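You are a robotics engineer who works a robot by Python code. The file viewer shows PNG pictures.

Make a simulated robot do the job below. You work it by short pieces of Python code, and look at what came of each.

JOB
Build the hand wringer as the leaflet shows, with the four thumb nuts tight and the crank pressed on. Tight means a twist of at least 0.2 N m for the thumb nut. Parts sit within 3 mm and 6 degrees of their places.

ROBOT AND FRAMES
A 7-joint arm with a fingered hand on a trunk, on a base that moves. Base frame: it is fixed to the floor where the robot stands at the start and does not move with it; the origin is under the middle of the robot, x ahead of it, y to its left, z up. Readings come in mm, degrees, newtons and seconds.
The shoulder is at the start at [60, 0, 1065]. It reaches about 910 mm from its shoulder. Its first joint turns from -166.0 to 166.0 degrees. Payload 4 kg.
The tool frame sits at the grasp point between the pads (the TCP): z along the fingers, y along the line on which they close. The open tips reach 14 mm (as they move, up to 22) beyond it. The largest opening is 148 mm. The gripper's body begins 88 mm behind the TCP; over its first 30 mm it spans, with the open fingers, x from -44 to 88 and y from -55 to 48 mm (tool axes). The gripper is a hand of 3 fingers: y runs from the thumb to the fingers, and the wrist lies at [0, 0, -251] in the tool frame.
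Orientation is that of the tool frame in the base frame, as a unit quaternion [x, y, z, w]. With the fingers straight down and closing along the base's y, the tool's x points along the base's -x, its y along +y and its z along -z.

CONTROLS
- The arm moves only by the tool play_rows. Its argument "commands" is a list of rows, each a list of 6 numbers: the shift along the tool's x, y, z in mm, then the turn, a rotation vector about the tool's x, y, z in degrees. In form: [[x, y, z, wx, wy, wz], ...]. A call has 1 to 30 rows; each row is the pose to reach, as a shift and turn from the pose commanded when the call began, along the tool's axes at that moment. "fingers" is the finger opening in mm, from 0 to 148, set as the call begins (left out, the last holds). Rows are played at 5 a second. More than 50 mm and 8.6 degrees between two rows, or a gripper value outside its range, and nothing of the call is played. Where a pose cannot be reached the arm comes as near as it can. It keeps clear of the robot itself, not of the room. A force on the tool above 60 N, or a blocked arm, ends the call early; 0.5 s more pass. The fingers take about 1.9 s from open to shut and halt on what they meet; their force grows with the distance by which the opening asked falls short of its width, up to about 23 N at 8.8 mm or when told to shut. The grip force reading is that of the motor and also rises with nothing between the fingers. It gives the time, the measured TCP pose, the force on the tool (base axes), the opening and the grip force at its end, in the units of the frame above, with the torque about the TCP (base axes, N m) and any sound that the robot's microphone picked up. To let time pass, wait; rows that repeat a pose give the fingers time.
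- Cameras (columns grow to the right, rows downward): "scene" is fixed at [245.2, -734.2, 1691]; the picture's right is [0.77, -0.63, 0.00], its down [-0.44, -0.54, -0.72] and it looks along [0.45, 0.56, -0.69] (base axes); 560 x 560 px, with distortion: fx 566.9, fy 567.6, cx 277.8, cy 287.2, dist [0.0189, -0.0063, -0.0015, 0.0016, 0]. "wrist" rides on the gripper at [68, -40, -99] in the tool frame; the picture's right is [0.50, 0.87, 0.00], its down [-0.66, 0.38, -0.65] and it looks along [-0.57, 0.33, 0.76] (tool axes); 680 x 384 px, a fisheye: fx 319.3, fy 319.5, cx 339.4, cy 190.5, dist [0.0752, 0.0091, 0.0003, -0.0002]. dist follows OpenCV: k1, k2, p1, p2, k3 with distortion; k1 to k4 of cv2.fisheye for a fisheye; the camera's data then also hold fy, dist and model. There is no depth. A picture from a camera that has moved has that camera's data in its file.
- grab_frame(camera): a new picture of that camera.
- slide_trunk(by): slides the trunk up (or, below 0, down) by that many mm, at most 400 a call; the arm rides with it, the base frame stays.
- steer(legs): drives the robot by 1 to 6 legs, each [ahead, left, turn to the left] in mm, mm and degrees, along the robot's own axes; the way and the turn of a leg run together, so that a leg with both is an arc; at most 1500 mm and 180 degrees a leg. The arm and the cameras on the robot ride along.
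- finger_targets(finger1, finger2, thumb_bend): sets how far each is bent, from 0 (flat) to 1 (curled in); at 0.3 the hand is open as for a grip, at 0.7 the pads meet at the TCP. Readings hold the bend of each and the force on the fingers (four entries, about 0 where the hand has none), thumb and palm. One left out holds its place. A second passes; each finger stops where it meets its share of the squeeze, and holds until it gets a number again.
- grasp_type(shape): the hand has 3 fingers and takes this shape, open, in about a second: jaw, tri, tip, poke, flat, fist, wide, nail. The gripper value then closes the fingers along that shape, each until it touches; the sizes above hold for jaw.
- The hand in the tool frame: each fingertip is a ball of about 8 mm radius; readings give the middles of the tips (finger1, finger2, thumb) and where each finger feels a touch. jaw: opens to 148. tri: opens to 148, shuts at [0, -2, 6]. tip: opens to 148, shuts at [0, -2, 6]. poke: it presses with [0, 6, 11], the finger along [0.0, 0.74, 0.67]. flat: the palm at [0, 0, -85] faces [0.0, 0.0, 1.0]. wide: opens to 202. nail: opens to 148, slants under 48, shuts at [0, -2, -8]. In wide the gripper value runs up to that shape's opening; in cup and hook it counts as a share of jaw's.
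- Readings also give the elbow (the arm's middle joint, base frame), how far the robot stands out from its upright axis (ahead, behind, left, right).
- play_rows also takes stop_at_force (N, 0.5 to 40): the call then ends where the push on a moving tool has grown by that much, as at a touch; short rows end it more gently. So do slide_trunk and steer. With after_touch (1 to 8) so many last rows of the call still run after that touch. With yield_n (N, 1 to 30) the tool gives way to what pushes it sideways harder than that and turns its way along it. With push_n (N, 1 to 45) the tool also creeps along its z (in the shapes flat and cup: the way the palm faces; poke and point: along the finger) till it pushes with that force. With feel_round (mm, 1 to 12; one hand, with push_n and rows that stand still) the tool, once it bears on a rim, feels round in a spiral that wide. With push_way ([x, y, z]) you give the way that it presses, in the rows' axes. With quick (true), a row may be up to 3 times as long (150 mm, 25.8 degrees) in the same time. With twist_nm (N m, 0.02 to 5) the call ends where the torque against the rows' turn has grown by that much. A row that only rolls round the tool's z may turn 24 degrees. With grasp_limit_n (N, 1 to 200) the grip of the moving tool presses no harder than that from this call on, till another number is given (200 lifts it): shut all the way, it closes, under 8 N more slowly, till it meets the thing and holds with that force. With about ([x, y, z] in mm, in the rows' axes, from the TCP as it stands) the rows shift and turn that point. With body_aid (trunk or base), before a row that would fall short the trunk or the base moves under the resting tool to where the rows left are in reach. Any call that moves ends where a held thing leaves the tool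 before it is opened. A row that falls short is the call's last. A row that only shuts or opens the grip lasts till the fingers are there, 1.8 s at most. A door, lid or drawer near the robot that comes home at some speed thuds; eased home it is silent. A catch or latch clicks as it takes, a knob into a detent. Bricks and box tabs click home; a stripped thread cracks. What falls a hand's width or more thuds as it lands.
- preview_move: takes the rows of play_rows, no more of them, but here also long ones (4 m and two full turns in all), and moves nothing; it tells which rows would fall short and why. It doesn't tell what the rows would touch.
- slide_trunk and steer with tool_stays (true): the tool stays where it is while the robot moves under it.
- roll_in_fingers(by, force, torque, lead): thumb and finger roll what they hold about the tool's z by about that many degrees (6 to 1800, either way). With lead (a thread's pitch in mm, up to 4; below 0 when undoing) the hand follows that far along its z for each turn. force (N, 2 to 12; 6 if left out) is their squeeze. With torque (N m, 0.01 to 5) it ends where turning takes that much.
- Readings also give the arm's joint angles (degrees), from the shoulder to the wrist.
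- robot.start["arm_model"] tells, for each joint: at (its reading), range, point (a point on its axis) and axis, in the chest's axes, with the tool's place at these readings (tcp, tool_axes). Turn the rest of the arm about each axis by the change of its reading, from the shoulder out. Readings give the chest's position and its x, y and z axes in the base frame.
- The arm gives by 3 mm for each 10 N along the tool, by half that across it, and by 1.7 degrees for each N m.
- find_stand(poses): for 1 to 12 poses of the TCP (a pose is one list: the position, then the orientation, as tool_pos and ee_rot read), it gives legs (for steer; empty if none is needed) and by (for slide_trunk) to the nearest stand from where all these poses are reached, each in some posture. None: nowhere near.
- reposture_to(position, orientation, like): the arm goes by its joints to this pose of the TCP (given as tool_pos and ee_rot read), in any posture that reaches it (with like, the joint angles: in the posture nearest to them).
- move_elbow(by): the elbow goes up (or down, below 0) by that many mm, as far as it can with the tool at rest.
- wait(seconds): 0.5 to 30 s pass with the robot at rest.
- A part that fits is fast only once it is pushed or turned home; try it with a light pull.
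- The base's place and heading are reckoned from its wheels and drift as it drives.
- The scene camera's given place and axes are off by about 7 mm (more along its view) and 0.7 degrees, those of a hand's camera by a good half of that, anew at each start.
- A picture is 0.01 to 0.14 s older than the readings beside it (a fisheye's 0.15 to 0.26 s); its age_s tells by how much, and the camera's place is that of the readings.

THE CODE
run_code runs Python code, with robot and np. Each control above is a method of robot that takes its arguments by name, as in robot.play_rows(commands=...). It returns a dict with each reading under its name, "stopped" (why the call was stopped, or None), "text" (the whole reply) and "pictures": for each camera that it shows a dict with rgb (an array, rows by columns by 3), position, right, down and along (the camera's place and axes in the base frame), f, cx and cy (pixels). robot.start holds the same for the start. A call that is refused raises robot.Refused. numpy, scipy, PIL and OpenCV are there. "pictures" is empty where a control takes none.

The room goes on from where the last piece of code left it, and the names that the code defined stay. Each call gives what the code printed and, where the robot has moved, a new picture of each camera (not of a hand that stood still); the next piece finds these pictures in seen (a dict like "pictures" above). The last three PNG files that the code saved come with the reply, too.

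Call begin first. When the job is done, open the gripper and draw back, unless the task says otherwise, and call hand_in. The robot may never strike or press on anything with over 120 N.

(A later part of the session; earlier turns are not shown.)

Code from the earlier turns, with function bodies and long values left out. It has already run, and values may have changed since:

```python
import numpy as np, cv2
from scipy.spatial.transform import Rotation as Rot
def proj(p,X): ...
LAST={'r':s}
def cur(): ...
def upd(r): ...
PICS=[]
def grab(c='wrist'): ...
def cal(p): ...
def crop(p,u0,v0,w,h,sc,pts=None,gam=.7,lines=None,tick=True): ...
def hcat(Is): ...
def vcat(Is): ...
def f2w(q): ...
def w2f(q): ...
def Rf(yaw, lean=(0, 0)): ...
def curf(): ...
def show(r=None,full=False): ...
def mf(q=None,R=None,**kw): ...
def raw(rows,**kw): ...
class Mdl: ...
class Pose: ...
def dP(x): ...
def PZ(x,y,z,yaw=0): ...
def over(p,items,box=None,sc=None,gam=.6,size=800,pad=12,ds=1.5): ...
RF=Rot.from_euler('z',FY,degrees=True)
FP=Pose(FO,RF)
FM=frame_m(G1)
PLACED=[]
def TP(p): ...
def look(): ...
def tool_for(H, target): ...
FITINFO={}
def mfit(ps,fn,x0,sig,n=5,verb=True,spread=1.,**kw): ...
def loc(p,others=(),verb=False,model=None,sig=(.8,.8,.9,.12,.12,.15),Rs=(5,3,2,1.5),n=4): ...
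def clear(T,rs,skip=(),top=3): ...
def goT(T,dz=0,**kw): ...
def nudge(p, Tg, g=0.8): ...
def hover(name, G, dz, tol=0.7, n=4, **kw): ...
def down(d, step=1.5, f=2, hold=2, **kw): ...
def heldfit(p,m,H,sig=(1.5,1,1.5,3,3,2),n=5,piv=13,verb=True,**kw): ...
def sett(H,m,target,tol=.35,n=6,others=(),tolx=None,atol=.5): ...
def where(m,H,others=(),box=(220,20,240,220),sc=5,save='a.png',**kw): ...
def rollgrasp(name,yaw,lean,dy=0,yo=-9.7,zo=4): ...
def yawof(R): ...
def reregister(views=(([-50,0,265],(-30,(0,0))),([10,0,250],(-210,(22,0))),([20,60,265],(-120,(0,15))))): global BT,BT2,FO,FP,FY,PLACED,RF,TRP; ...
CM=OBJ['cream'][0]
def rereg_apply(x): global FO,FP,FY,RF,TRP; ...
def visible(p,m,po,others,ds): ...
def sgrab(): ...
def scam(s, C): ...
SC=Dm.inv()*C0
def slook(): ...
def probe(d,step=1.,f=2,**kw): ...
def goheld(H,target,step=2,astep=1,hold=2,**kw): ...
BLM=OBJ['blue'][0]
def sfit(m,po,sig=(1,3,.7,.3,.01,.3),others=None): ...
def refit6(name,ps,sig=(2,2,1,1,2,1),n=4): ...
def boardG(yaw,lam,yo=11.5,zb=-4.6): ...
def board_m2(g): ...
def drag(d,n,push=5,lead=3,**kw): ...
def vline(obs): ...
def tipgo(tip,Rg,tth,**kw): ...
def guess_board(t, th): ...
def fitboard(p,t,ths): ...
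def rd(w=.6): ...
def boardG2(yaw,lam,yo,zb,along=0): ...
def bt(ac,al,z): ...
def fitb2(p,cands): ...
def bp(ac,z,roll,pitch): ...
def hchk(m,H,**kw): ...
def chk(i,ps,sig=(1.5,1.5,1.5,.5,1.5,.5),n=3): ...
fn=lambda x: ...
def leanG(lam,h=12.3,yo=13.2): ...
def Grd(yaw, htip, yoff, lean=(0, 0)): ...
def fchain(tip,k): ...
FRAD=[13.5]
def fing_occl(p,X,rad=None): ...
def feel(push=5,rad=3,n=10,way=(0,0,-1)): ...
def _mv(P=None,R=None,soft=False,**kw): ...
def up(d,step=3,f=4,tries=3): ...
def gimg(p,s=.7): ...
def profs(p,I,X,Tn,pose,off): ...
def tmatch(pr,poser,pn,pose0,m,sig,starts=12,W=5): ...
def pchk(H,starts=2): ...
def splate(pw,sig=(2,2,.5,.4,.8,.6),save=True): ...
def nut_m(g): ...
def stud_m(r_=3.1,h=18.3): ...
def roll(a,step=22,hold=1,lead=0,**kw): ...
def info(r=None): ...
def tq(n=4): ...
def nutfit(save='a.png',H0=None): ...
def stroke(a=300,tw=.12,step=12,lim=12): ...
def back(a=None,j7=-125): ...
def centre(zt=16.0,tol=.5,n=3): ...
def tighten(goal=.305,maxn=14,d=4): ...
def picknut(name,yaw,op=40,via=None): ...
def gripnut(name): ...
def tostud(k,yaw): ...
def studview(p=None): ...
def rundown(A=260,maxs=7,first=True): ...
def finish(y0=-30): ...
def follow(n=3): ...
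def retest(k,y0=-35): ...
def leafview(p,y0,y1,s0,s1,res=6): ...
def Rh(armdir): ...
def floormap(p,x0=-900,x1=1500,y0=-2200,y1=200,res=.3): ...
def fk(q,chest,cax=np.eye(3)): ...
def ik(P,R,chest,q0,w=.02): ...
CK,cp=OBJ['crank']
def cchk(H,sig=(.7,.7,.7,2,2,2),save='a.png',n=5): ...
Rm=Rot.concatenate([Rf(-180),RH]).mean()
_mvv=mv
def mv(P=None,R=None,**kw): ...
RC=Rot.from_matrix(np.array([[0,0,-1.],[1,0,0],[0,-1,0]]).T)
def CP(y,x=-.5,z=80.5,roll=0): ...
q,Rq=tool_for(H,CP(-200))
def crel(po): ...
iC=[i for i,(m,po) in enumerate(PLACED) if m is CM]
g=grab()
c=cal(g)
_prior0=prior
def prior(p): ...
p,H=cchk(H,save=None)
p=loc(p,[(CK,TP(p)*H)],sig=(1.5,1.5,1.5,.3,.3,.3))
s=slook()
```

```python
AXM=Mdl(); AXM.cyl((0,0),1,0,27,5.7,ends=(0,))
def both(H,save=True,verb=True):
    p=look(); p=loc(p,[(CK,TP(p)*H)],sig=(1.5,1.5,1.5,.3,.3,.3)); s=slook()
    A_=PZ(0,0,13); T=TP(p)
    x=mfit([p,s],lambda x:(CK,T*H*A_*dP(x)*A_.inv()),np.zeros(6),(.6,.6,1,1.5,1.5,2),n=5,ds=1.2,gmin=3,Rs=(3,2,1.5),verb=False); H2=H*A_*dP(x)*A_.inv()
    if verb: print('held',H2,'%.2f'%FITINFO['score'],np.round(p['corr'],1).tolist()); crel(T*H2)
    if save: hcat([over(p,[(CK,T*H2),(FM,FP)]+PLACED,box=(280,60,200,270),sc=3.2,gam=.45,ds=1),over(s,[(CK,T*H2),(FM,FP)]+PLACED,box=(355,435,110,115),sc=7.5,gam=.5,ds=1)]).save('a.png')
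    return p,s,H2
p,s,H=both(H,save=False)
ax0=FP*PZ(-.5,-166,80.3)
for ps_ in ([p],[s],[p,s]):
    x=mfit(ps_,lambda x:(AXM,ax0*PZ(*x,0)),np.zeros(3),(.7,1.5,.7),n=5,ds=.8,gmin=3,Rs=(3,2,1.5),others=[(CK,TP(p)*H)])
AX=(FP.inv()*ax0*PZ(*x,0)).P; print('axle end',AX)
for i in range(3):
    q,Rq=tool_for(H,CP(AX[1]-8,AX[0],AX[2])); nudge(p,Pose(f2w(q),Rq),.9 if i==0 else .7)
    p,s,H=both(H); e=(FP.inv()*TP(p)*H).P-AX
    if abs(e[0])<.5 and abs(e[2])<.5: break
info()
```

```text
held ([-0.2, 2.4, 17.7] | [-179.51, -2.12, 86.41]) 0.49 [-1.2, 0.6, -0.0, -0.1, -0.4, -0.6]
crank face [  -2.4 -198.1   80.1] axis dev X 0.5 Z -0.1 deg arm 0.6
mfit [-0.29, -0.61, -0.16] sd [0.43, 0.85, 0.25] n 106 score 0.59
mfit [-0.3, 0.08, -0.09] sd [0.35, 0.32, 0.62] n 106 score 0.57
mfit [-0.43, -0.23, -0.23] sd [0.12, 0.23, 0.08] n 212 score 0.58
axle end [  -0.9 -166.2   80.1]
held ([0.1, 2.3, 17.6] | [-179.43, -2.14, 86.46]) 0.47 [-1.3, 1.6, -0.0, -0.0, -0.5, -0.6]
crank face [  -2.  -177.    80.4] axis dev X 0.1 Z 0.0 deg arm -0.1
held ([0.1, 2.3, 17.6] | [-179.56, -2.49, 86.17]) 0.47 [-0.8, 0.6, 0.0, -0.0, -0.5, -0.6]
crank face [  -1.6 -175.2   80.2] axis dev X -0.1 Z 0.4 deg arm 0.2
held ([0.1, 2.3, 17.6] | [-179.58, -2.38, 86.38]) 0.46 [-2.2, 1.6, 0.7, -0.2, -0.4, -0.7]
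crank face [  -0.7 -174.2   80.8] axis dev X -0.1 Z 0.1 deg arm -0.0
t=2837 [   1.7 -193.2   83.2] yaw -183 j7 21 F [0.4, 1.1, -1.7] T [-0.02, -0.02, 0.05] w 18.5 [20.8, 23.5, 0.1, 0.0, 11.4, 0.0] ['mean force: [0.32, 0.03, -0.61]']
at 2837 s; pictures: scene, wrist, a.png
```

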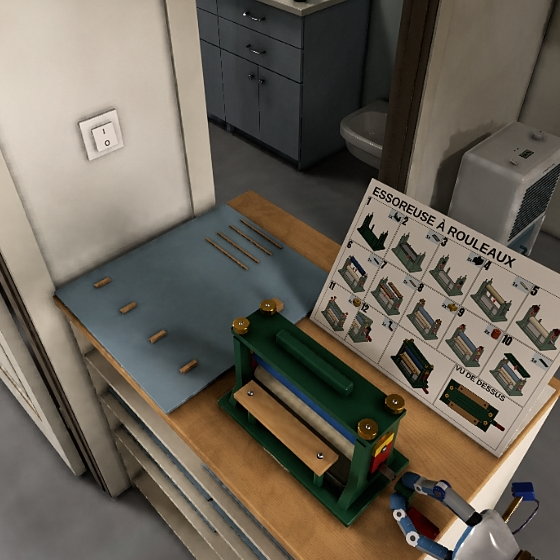

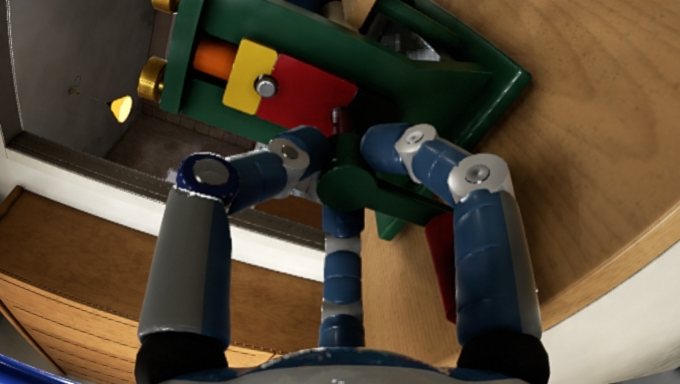

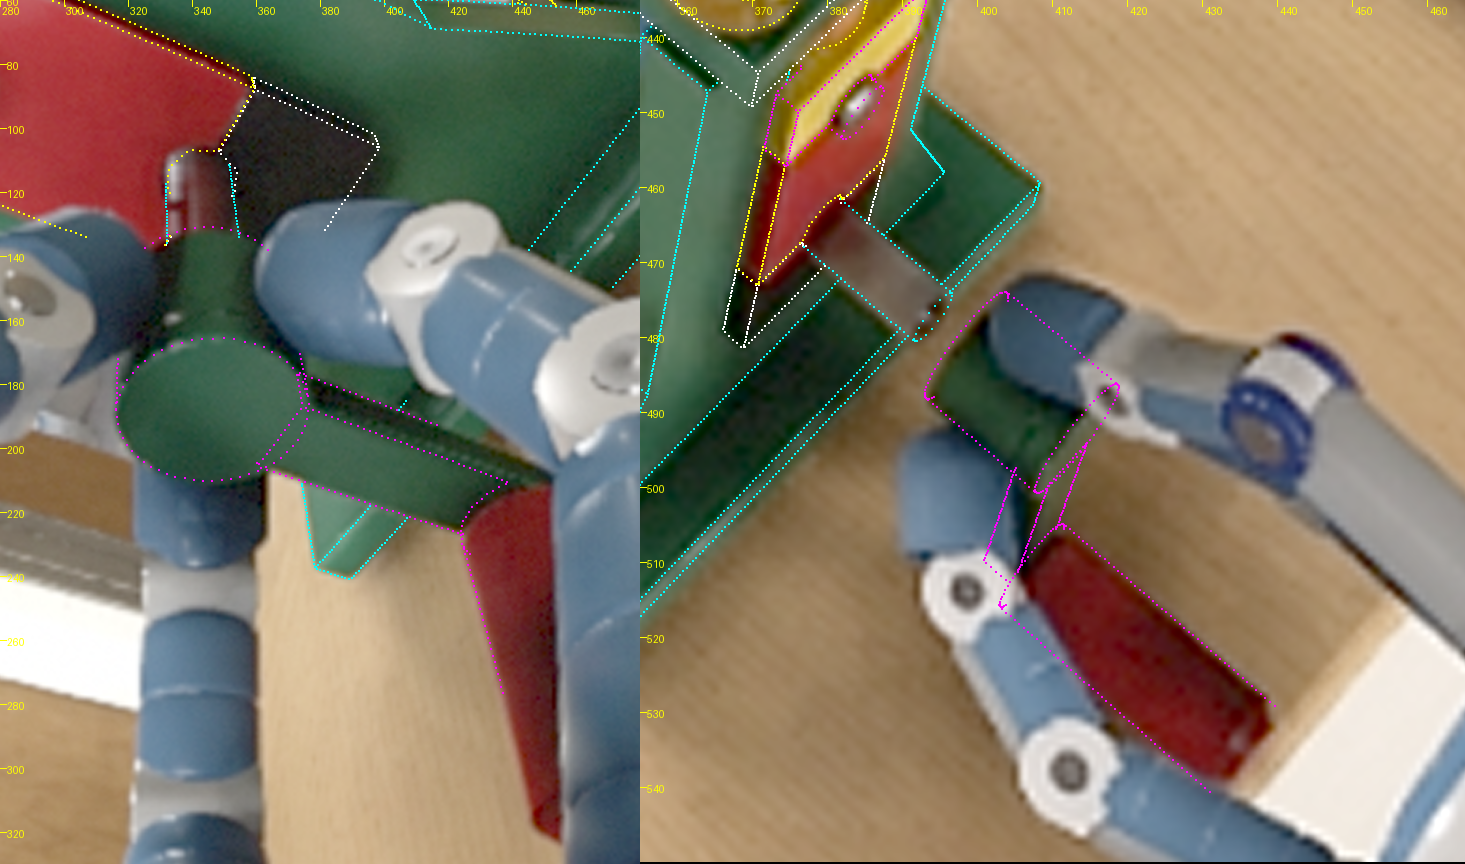

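```python
r=probe([-.1,16,-.4],step=.6,f=4); info(r)
tq(3)
p,s,H=both(H)
```

```text
t=2843 f [   1.4 -177.1   83.7] yaw 118.2 z [-0.02, 0.999] F [ 0.7 -0.1 -1.6] T [-0.02, 0.0, 0.01] w 18.6 gf 20.3 j7 20.3   ['touch: [[9.9, 8.3, 4.9], [-11.9, 10.5, 6.5], [-0.6, -8.5, 5.3]]', "joints allow a turn about the tool's z of: [150.0, -260.0]"]
t=2843 [   1.4 -177.1   83.7] yaw -183 j7 20 F [0.7, 0.0, -1.6] T [-0.02, 0.0, 0.01] w 18.6 [20.7, 23.3, 0.1, 0.0, 11.2, 0.1] []
torque [0.02, 0.003, -0.013] F [-0.4, -0.4, -0.0] [20.4, 23.2, 0.0, 0.0, 11.5, 0.0]
held ([0.1, 2.0, 17.4] | [-179.31, -2.61, 86.04]) 0.44 [-1.5, 1.5, -0.3, -0.1, -0.4, -0.6]
crank face [  -0.  -158.3   80.3] axis dev X 0.2 Z 0.4 deg arm 0.3
at 2845 s; pictures: scene, wrist, a.png
```

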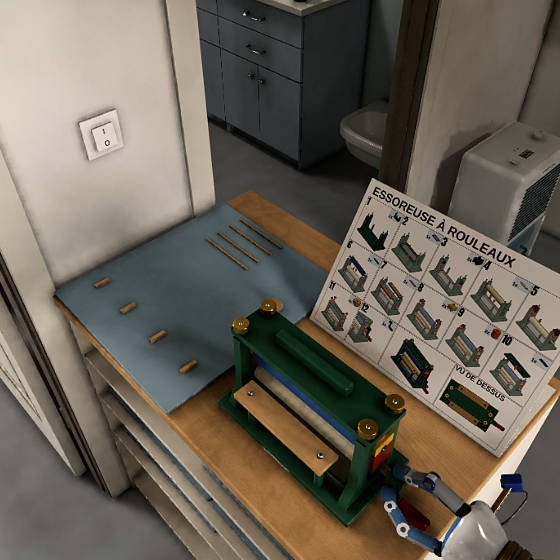

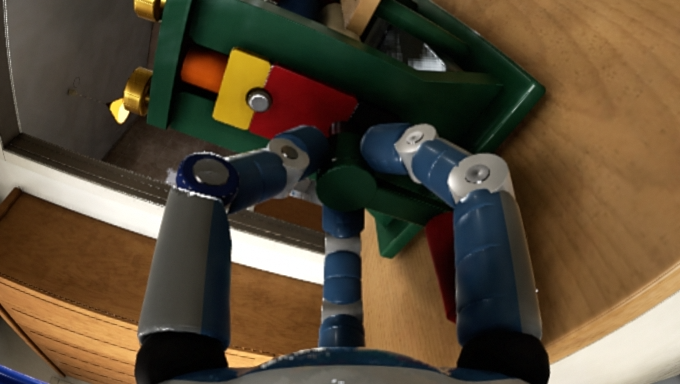

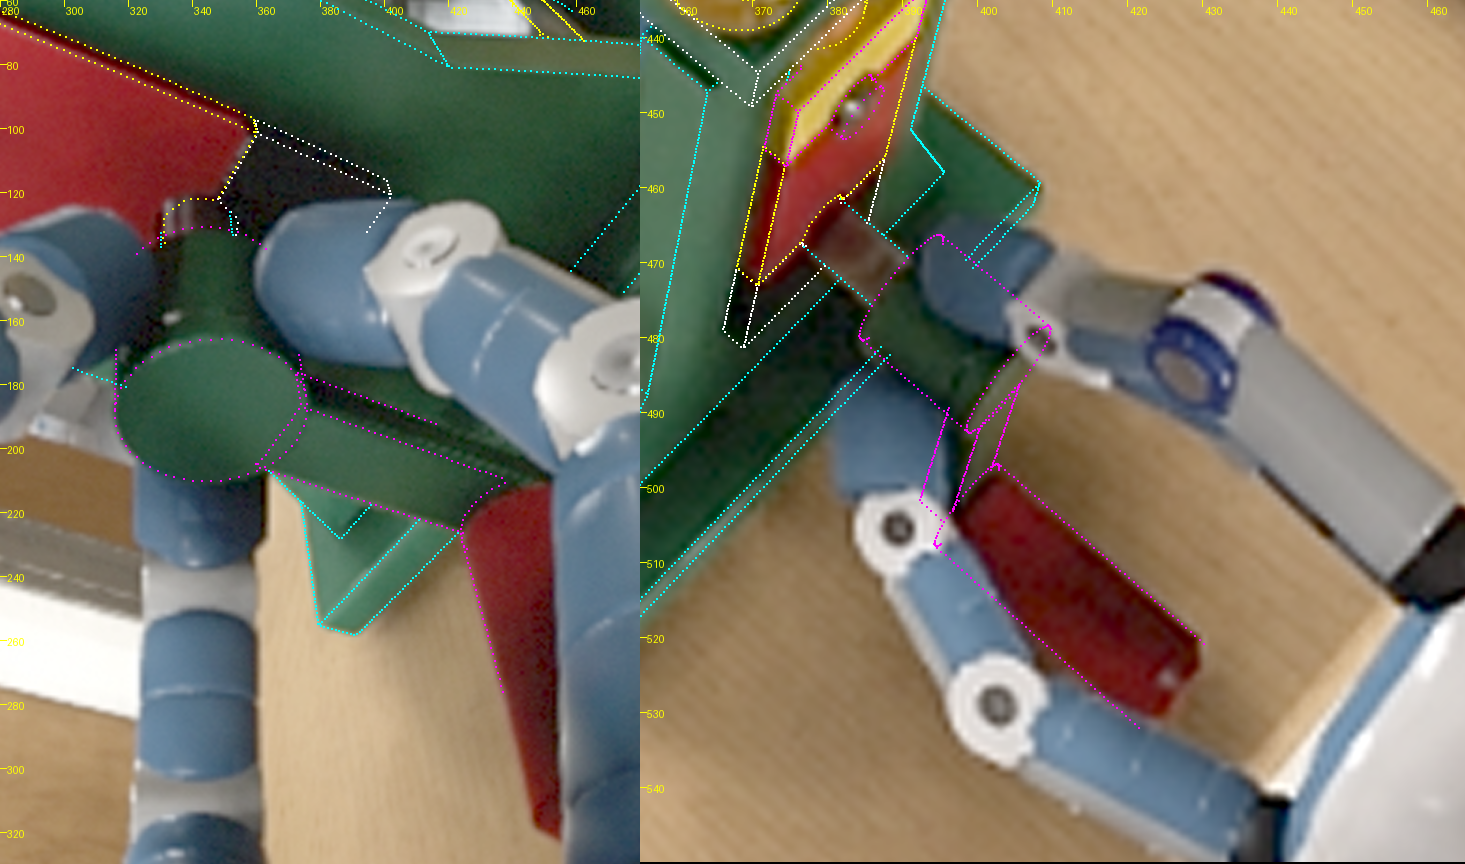

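```python
r=probe([-.3,15,0],step=.6,f=6); info(r)
tq(3)
p,s,H=both(H)
```

```text
t=2851 f [   1.3 -163.1   82.4] yaw 118.2 z [-0.02, 0.999] F [-0.2 -2.5  1.2] T [0.02, -0.02, 0.02] w 19.0 gf 20.5 j7 20.0 | stop: stopped in row 27: the force on the tool changed by as much as was asked; the commanded pose now lies on the row's line, as far along as the tool got ['touch: [[10.0, 8.2, 4.6], [-11.8, 8.8, 5.6], [-1.8, -9.8, 5.7]]', "joints allow a turn about the tool's z of: [150.0, -260.0]", 'heard: snap', "stopped in row 27: the force on the tool changed by as much as was asked; the commanded pose now lies on the row's line, as far along as the tool got"]
t=2851 [   1.3 -163.1   82.4] yaw -183 j7 20 F [0.0, -2.5, 1.2] T [0.02, -0.02, 0.02] w 19.0 [20.2, 22.7, 0.0, 0.0, 12.5, 0.0] ['heard: snap', "stopped in row 27: the force on the tool changed by as much as was asked; the commanded pose now lies on the row's line, as far along as the tool got"]
torque [0.007, -0.01, -0.003] F [-0.0, -0.7, 0.4] [19.8, 22.4, 0.1, 0.0, 11.7, 0.1]
held ([0.3, 1.6, 17.0] | [-178.77, -2.51, 85.35]) 0.42 [-1.4, 0.0, 0.4, -0.2, -0.5, -0.6]
crank face [  -0.1 -146.3   80.4] axis dev X 0.7 Z 0.2 deg arm 1.1
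at 2852 s; pictures: scene, wrist, a.png
```

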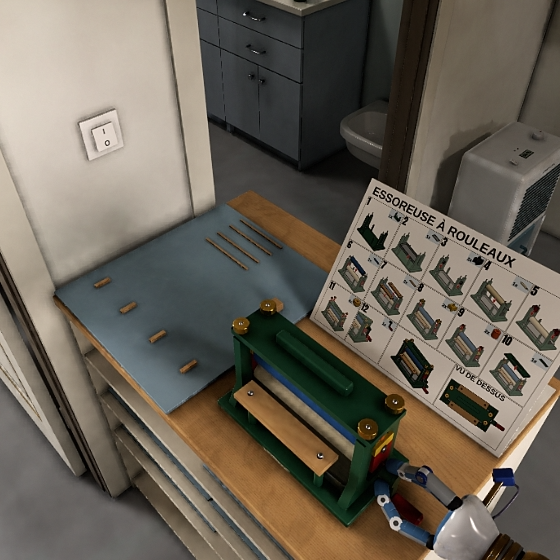

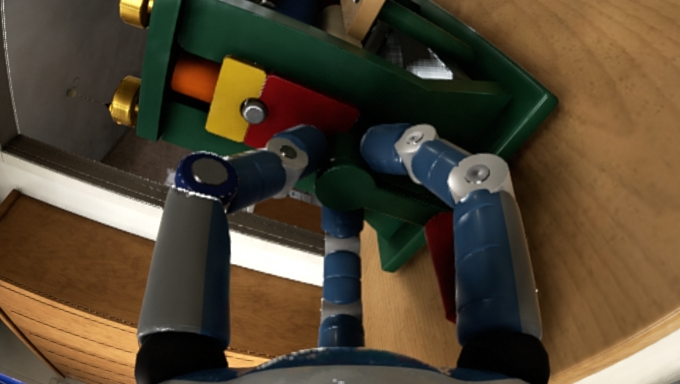

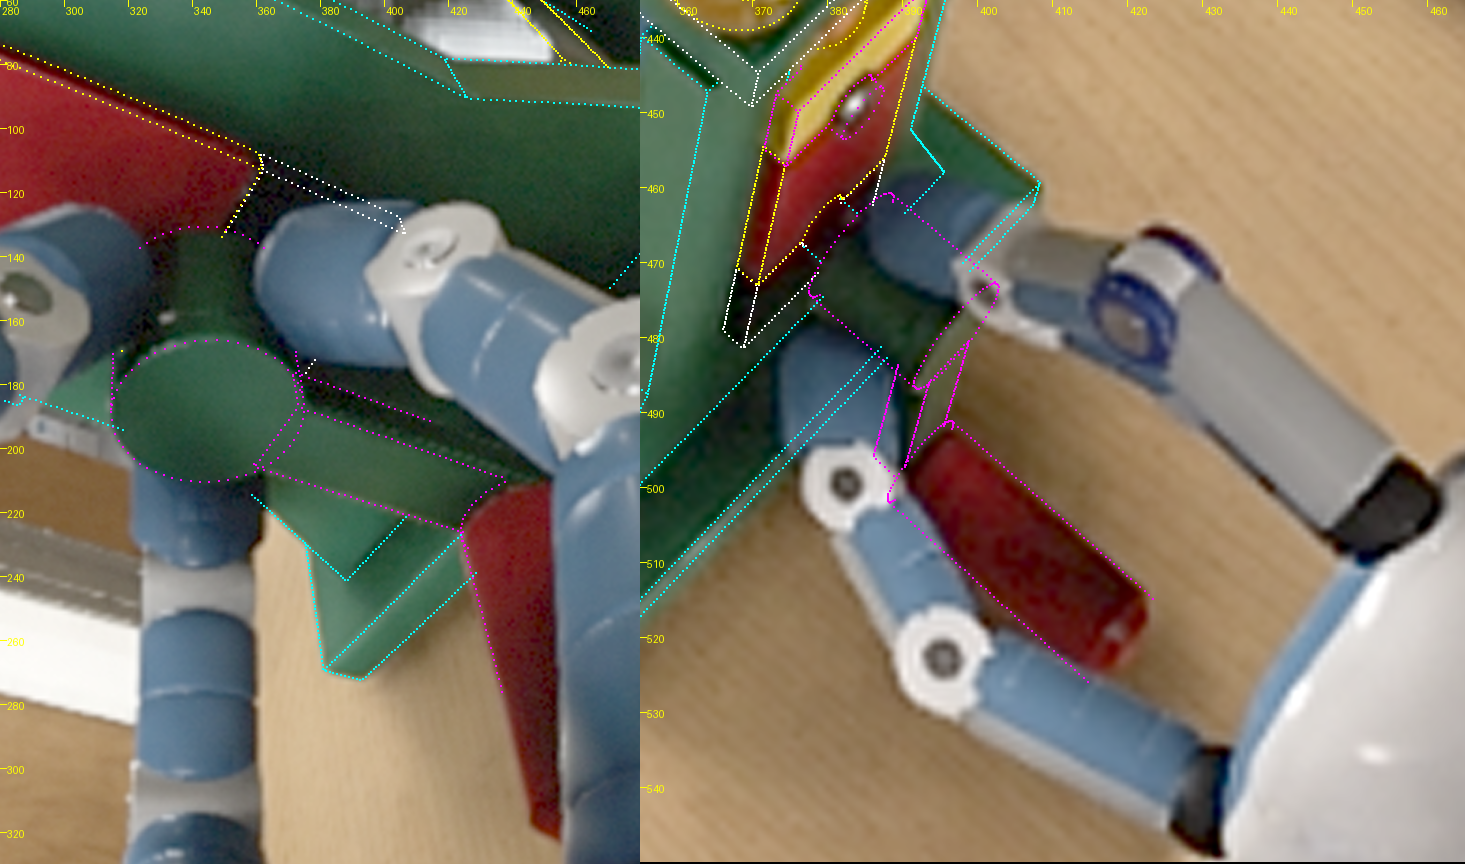

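```python
def fy():
    F=np.mean([upd(robot.wait(seconds=.5))['contact_force'] for k in range(3)],0); F=RF.inv().apply(F); print('F frame',np.round(F,1),'TCP',curf(),LAST['r']['finger forces']); return F
def steps(dy,n,lim):
    for i in range(n):
        v=cur()[1].inv().apply(RF.apply([0,dy,0])); r=raw([np.r_[v*k/3,0,0,0] for k in (1,2,3,3)])
        snd=[l for l in r['text'].split('\n') if 'heard' in l]
        if snd or r['stopped']: print(snd,r['stopped'])
        F=fy()
        if abs(F[1])>lim or r['stopped']: break
r=probe([0,8,0],step=.4,f=14); info(r); fy()
p,s,H=both(H,save=False)
r=probe([0,-9,0],step=.4,f=5); info(r); fy()
p,s,H=both(H)
```

```text
t=2857 f [   2.  -161.2   82.8] yaw 121.0 z [-0.02, 0.999] F [ -0.8 -12.8   1.1] T [-0.06, -0.01, 0.05] w 19.8 gf 19.8 j7 20.0   ['touch: [[9.7, 8.4, 5.3], [-11.4, 8.3, 4.7], [-1.0, -10.0, 5.6]]', "joints allow a turn about the tool's z of: [150.0, -260.0]"]
t=2857 [   2.  -161.2   82.8] yaw -183 j7 20 F [0.1, -12.8, 1.1] T [-0.06, -0.01, 0.05] w 19.8 [21.3, 25.2, 0.0, 0.0, 14.0, 0.0] []
F frame [ -1.3 -12.5   1.3] TCP [   2.  -161.1   82.7] [21.3, 25.2, 0.0, 0.1, 13.5, 0.0]
held ([-0.4, 2.0, 16.0] | [-179.79, -1.92, 85.8]) 0.44 [-1.6, 0.4, -0.1, -0.2, -0.3, -0.7]
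crank face [  -0.3 -144.9   80. ] axis dev X -0.3 Z -0.6 deg arm 0.6
t=2864 f [   0.2 -163.4   82.5] yaw 119.1 z [-0.02, 0.999] F [-0.4  2.3 -2.1] T [-0.01, 0.06, 0.0] w 19.4 gf 20.1 j7 20.0   ['touch: [[11.2, 7.7, 5.1], [-12.6, 10.2, 5.1], [-1.6, -9.9, 5.9]]', "joints allow a turn about the tool's z of: [150.0, -260.0]"]
t=2864 [   0.2 -163.4   82.5] yaw -183 j7 20 F [-0.6, 2.3, -2.1] T [-0.01, 0.06, 0.0] w 19.4 [19.8, 22.7, 0.1, 0.1, 11.3, 0.0] []
F frame [ 0.   2.8 -1.7] TCP [   0.2 -163.3   82.5] [20.0, 23.1, 0.1, 0.0, 11.7, 0.0]
held ([0.2, 2.3, 17.2] | [-179.48, -1.79, 84.45]) 0.45 [-0.3, 1.1, 0.5, -0.2, -0.5, -0.6]
crank face [  -0.3 -145.1   80. ] axis dev X -0.1 Z -0.6 deg arm 1.9
at 2865 s; pictures: scene, wrist, a.png
```

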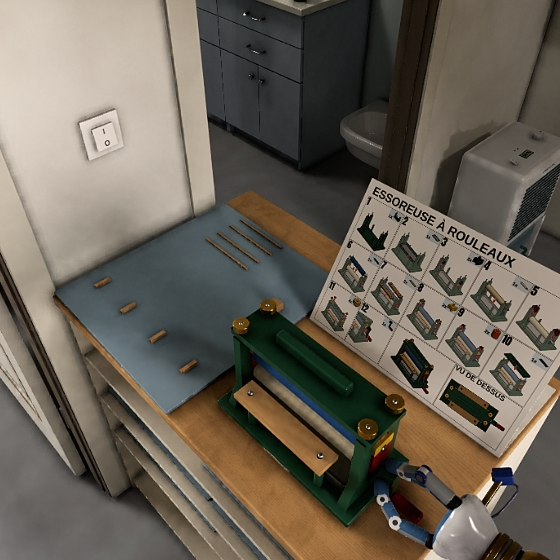

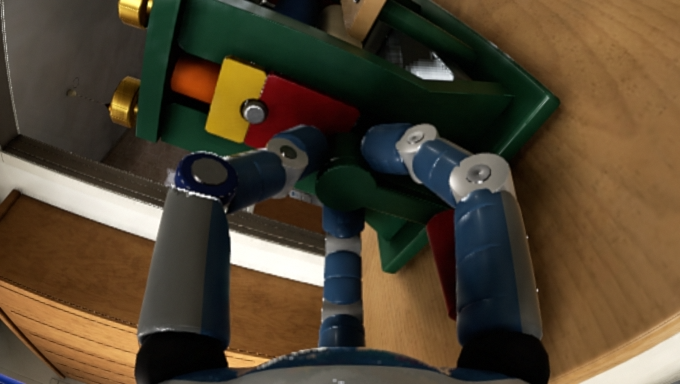

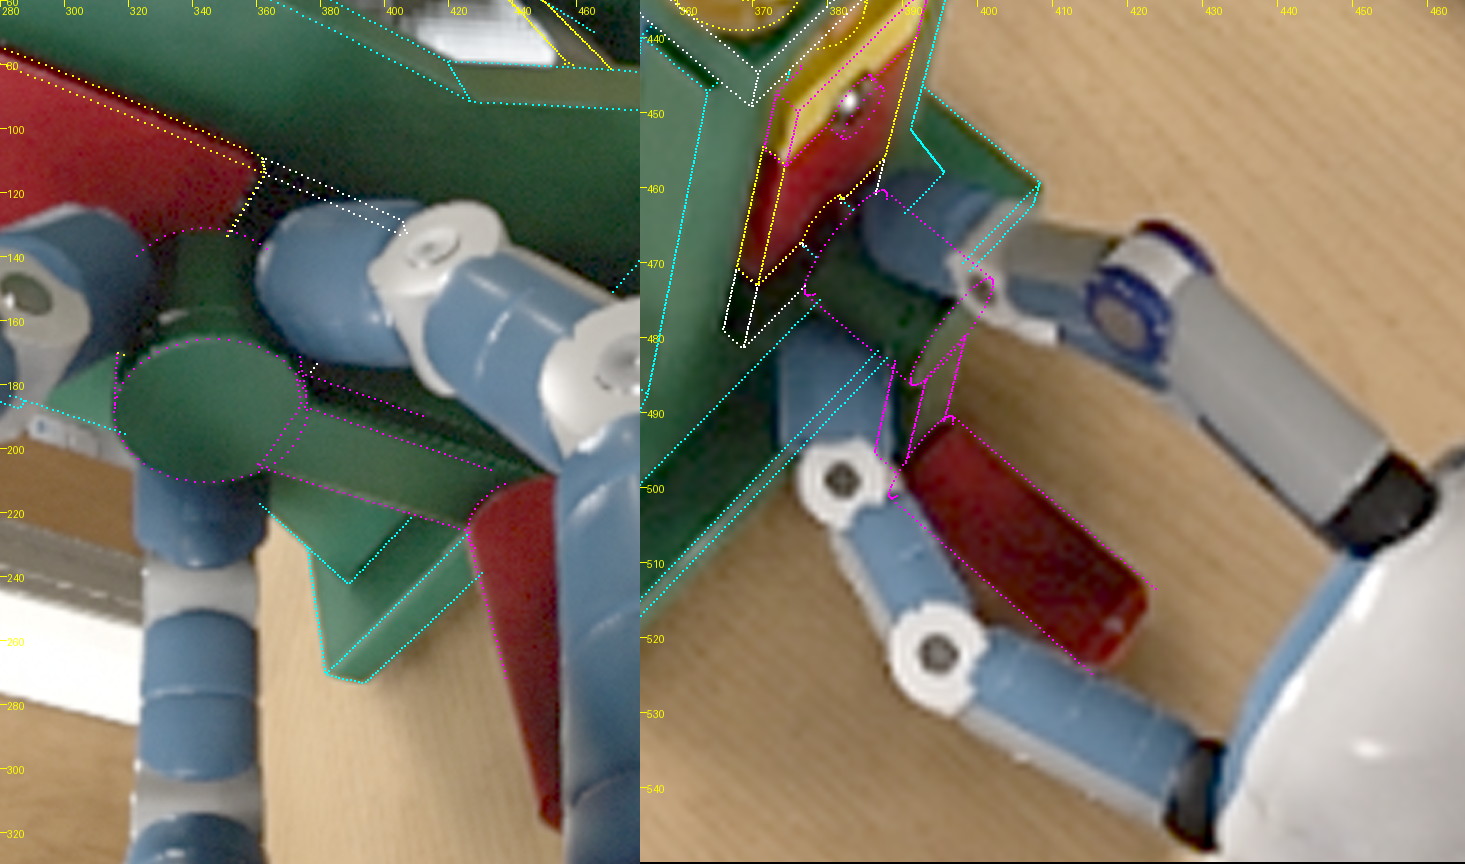

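```python
print([(np.round(a,1).tolist(),np.round(b,1).tolist(),round(float(c),1)) for a,b,c in CM.C]); print([(np.round(a,1).tolist(),np.round(b,1).tolist(),round(float(c),1)) for a,b,c in BLM.C])
iB=[i for i,(m,po) in enumerate(PLACED) if m is BLM][0]; iC0=iC[0]
def rollers(s=None):
    s=s or slook(); out=[]
    for i in (iC0,iB):
        m,po=PLACED[i]; x=mfit([s],lambda x:(m,po*PZ(0,x[0],0)),np.zeros(1),(3,),n=6,Rs=(3,2,1.5),ds=1,gmin=3,others=[(FM,FP)]+[a for j,a in enumerate(PLACED) if j!=i],verb=False); out.append((FP.inv()*po*PZ(0,x[0],0)).P[1])
    print('rollers Y: cream %.1f blue %.1f'%tuple(out)); return s
old=[q_ for q_ in PICS if q_.get('cam')=='scene']; print([(q_['i'],round(q_['r']['clock'])) for q_ in old[-14:]])
sA=scam([q_ for q_ in old if q_['r']['clock']<2840][-1],SC); rollers(sA); sB=rollers()
vcat([hcat([crop(q_,235,340,50,50,12,gam=.5),crop(q_,365,430,50,50,12,gam=.5)]) for q_ in (sA,sB)]).save('a.png')
```

```text
[([0.0, -108.5, 0.0], [0.0, 108.5, 0.0], 21.9), ([0.0, 108.5, 0.0], [0.0, 141.9, 0.0], 5.7), ([0.0, -166.0, 0.0], [0.0, -108.5, 0.0], 5.7)]
[([0.0, -107.6, 0.0], [0.0, 107.6, 0.0], 22.0), ([0.0, 107.6, 0.0], [0.0, 142.4, 0.0], 6.0), ([0.0, -142.4, 0.0], [0.0, -107.6, 0.0], 6.0)]
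[(32, 104), (34, 108), (36, 116), (38, 120), (40, 128), (42, 133), (44, 141), (46, 145), (88, 286), (179, 558)]
rollers Y: cream -1.2 blue 1.6
rollers Y: cream 0.9 blue 1.1
at 2865 s; pictures: a.png
```

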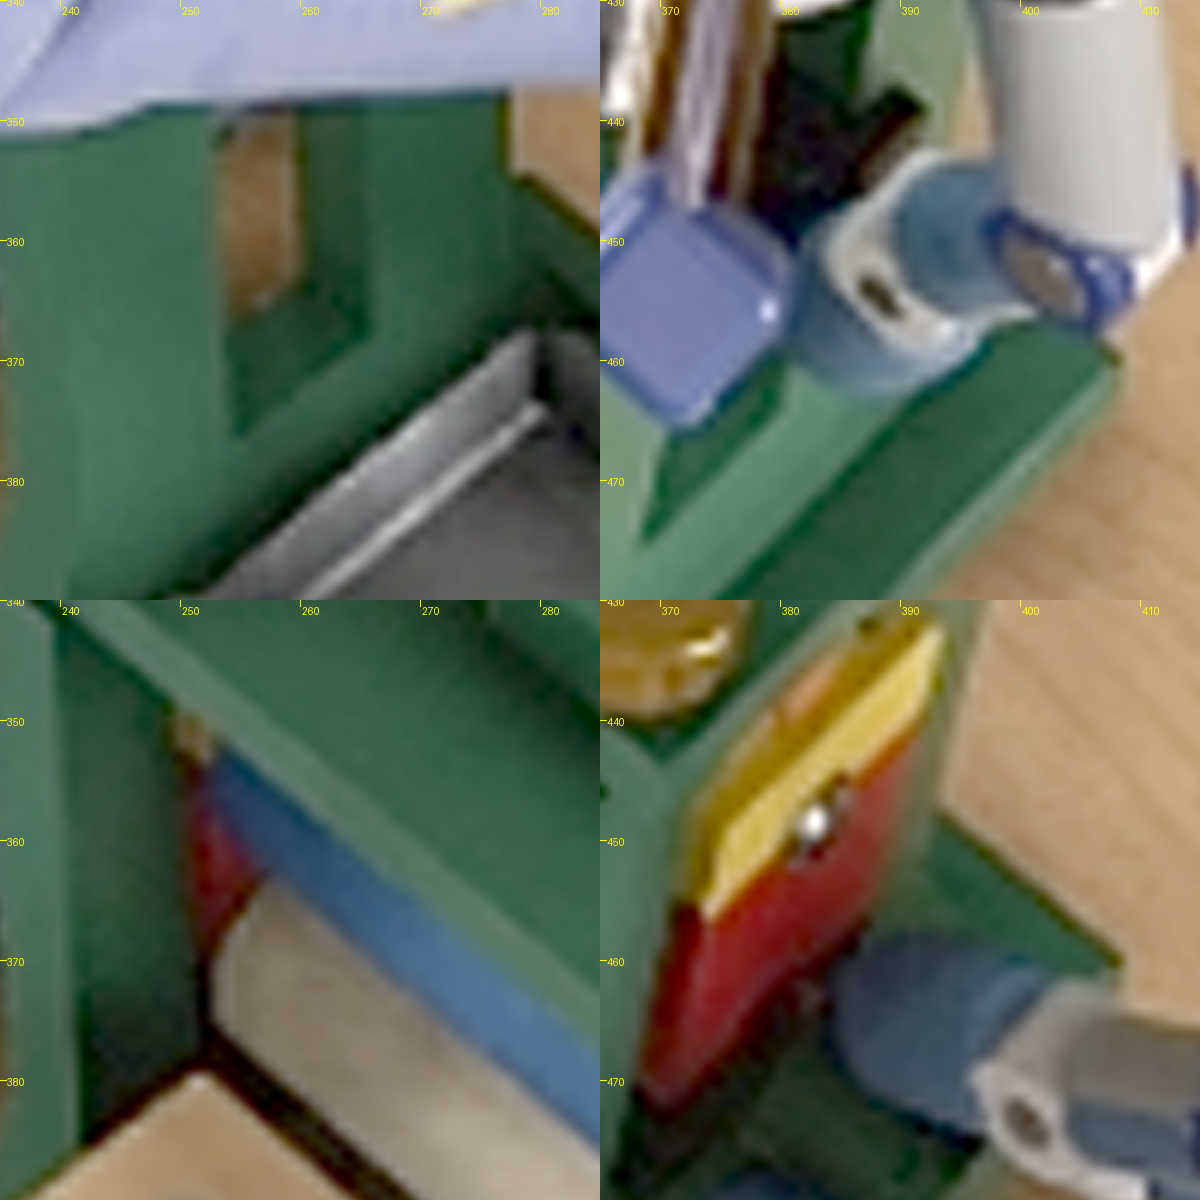

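```python
def redc(s):
    I=s['rgb'][485:535,388:432].astype(float); w=np.clip((I[...,0]-1.5*np.maximum(I[...,1],I[...,2])-2)/12,0,1); yy,xx=np.mgrid[485:535,388:432]
    return np.array([(w*xx).sum(),(w*yy).sum()])/w.sum()
s0=slook(); c0=redc(s0); J=(proj(s0,f2w([0,-196,27])[None])-proj(s0,f2w([0,-195,27])[None]))[0]; print(c0,J)
for i in range(6):
    v=cur()[1].inv().apply(RF.apply([0,-1.2,0])); r=raw([np.r_[v*k/3,0,0,0] for k in (1,2,3,3)])
    snd=[l for l in r['text'].split('\n') if 'heard' in l]
    F=fy(); s1=slook(); d=redc(s1)-c0; out=d@J/(J@J); print(i,'handle moved out by %.2f'%out,np.round(d,2),snd,r['stopped'])
    if out>1.4 or F[1]>10 or snd or r['stopped']: break
rollers(s1)
p,s,H=both(H)
```

```text
[407.  507.6] [0.6 0.5]
F frame [-0.8  4.  -0.2] TCP [   0.3 -163.6   82.1] [17.8, 21.8, 0.0, 0.0, 12.1, 0.0]
0 handle moved out by 0.33 [0.1 0.2] [] None
F frame [-0.3  3.   0.1] TCP [   1.3 -166.    81.9] [18.1, 21.4, 0.1, 0.1, 12.6, 0.1]
1 handle moved out by 1.74 [1.1 0.7] [] None
rollers Y: cream -0.8 blue 1.2
held ([0.1, 1.8, 17.2] | [-179.47, -1.77, 84.66]) 0.45 [-1.4, 1.8, 0.7, -0.1, -0.4, -0.6]
crank face [  -0.2 -147.1   80.1] axis dev X -0.0 Z -0.5 deg arm 1.7
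at 2871 s; pictures: scene, wrist, a.png
```

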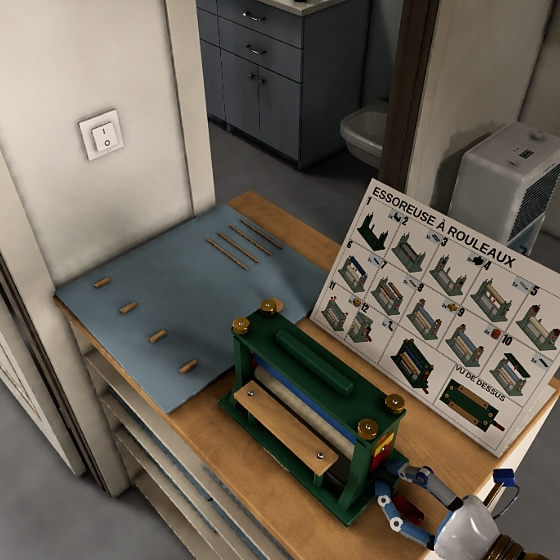

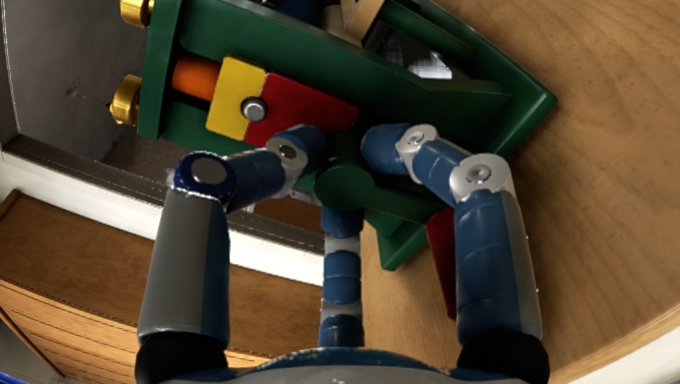

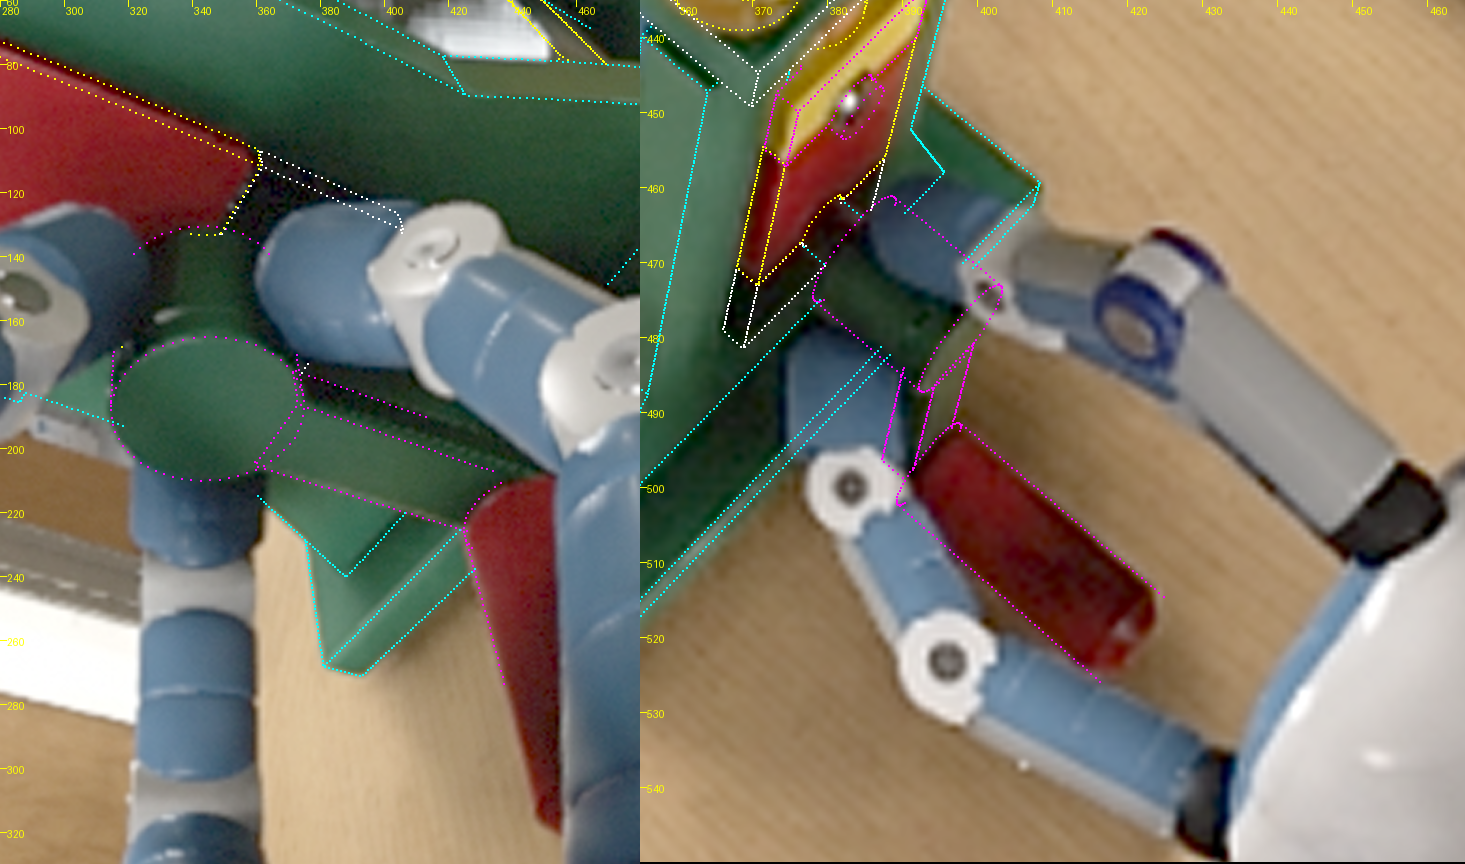

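```python
v=cur()[1].inv().apply(RF.apply([0,1.2,0])); r=raw([np.r_[v*k/3,0,0,0] for k in (1,2,3,3)]); fy()
r=raw([[0]*6]*6,fingers=42); info(r)
for k in range(3):
    y=curf()[1]
    if y<-250: break
    r=probe([0,-255-y,0],step=3,f=3)
    if r['stopped'] and 'left the tool' not in r['stopped']: break
info(r)
s=rollers()
cpo=FP*CP(-147.1,-.5,80.2)
x=mfit([s],lambda x:(CK,cpo*dP(x)),np.zeros(6),(.4,.4,2,.5,.5,5),n=6,ds=1,gmin=3,Rs=(3,2,1.5),others=[(FM,FP)]+PLACED); crel(cpo*dP(x))
hcat([over(s,[(CK,cpo*dP(x)),(FM,FP)]+PLACED,box=(355,435,90,100),sc=8,gam=.5,ds=1),crop(s,355,435,90,100,8,gam=.5)]).save('a.png')
```

```text
F frame [ 0.5  3.2 -0.4] TCP [   1.3 -166.    81.9] [18.2, 21.3, 0.1, 0.0, 12.4, 0.0]
t=2876 [   1.5 -167.3   82.9] yaw -183 j7 20 F [-0.1, -0.3, 0.1] T [0.04, -0.05, 0.0] w 41.3 [0.1, 0.0, 0.0, 0.0, 0.1, 0.0] ['mean force: [0.09, 0.45, -0.1]']
t=2882 f [   1.2 -254.5   82. ] yaw 119.5 z [-0.019, 0.999] F [ 0.6 -0.3  0.1] T [-0.03, 0.0, -0.01] w 41.3 gf 0.1 j7 22.6   ["joints allow a turn about the tool's z of: [150.0, -260.0]"]
t=2882 [   1.2 -254.5   82. ] yaw -183 j7 23 F [0.6, -0.3, 0.1] T [-0.03, 0.0, -0.01] w 41.3 [0.1, 0.0, 0.1, 0.0, 0.0, 0.0] []
rollers Y: cream -0.9 blue 1.7
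mfit [0.16, -0.31, 0.29, -0.09, 0.14, 1.29] sd [0.37, 0.25, 0.13, 0.31, 0.24, 0.35] n 416 score 0.61
crank face [  -0.8 -147.4   80. ] axis dev X -0.1 Z 0.1 deg arm 1.3
at 2882 s; pictures: scene, wrist, a.png
```

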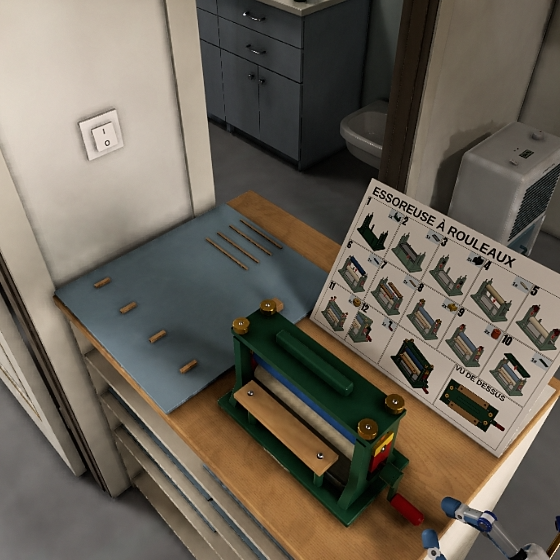

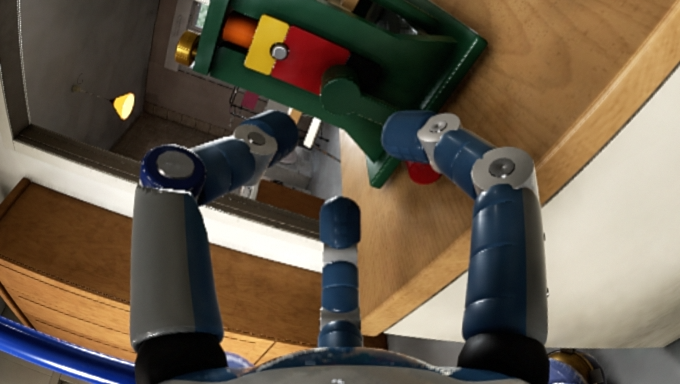

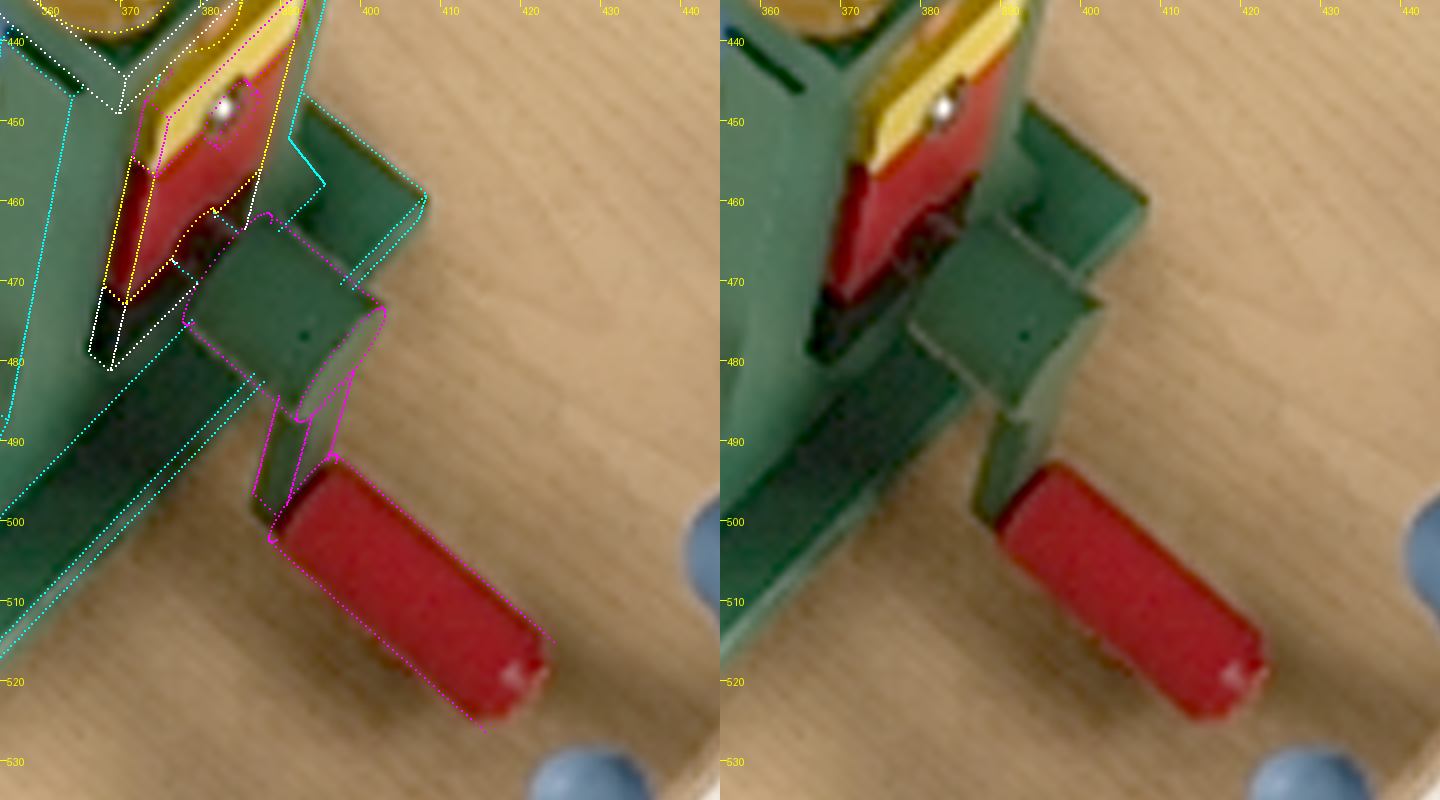

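```python
PLACED.append((CK,cpo*dP(x))); FRAD[0]=12.5
r=mf([0,-275,190],step=12)
r=mf([-20,-270,230],Rm,step=10,astep=5)
r=mf([-60,-250,270],Rf(-178),step=10,astep=5)
r=mf([-150,-150,260],Rf(-30),step=15,fingers=130)
V=[]
for q in ([-150,-70,170],[-150,70,170]):
    r=mf(q,Rf(-30,(25,0)),step=10,hold=3,stop_at_force=4); V.append(loc(look(),sig=(1.5,1.5,1.5,.3,.3,.5))); print(np.round(V[-1]['corr'],1),FITINFO['score'])
for i in (iC0,iB): chk(i,V,sig=(.3,2,.3,.05,.05,.05),n=5)
vcat([over(q_,[(FM,FP)]+PLACED,box=(130,20,420,250),sc=2.8,gam=.5) for q_ in V]).save('a.png')
```

```text
t=2885 f [  -1.  -274.7  191.4] yaw 119.5 z [-0.019, 0.999] F [ 0.5  0.4 -0.6] T [-0.02, 0.01, 0.0] w 41.3 gf 0.1 j7 31.1   ["joints allow a turn about the tool's z of: [140.0, -280.0]"]
t=2887 f [ -18.7 -270.6  229.1] yaw 179.8 z [0.005, 0.705] F [ 0.3 -0.2  0.2] T [-0.01, 0.03, 0.01] w 41.3 gf 0.1 j7 57.1   ["joints allow a turn about the tool's z of: [120.0, -320.0]"]
t=2889 f [ -60.  -251.   270.9] yaw -177.8 z [0.004, 0.004] F [0.  0.6 0. ] T [0.02, 0.03, 0.01] w 41.3 gf 0.1 j7 112.8   ["joints allow a turn about the tool's z of: [60.0, -290.0]"]
t=2894 f [-150.4 -149.2  261.8] yaw -30.1 z [-0.006, -0.005] F [ 0.7  0.2 -0.1] T [0.0, 0.01, 0.05] w 130.1 gf 0.1 j7 -13.1   ["joints allow a turn about the tool's z of: [180.0, -160.0]"]
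t=2900 f [-147.9  -69.8  170.1] yaw -27.8 z [0.423, 0.008] F [ 0.5  0.7 -0.3] T [-0.02, 0.02, -0.01] w 130.1 gf 0.1 j7 40.2   ['mean force: [0.39, 0.33, 0.04]', "joints allow a turn about the tool's z of: [140.0, -230.0]"]
[-0.1 -0.2 -0.9  0.   0.   0. ] 0.12826753085616577
t=2906 f [-150.    69.   167.2] yaw -27.8 z [0.424, -0.004] F [ 0.7  0.4 -0.5] T [0.0, -0.02, 0.02] w 130.1 gf 0.1 j7 40.6   ['mean force: [0.34, 0.1, -0.02]', "joints allow a turn about the tool's z of: [170.0, -220.0]"]
[ 1.  -0.9  0.7 -0.3 -0.2 -0. ] 0.32946608381752385
3 ([-0.6, -0.2, 80.3] | [0.0, 0.0, -0.0]) score 0.34 36
6 ([-0.6, 0.6, 124.6] | [-0.0, 0.0, 0.0]) score 0.10 118
at 2906 s; pictures: scene, wrist, a.png
```

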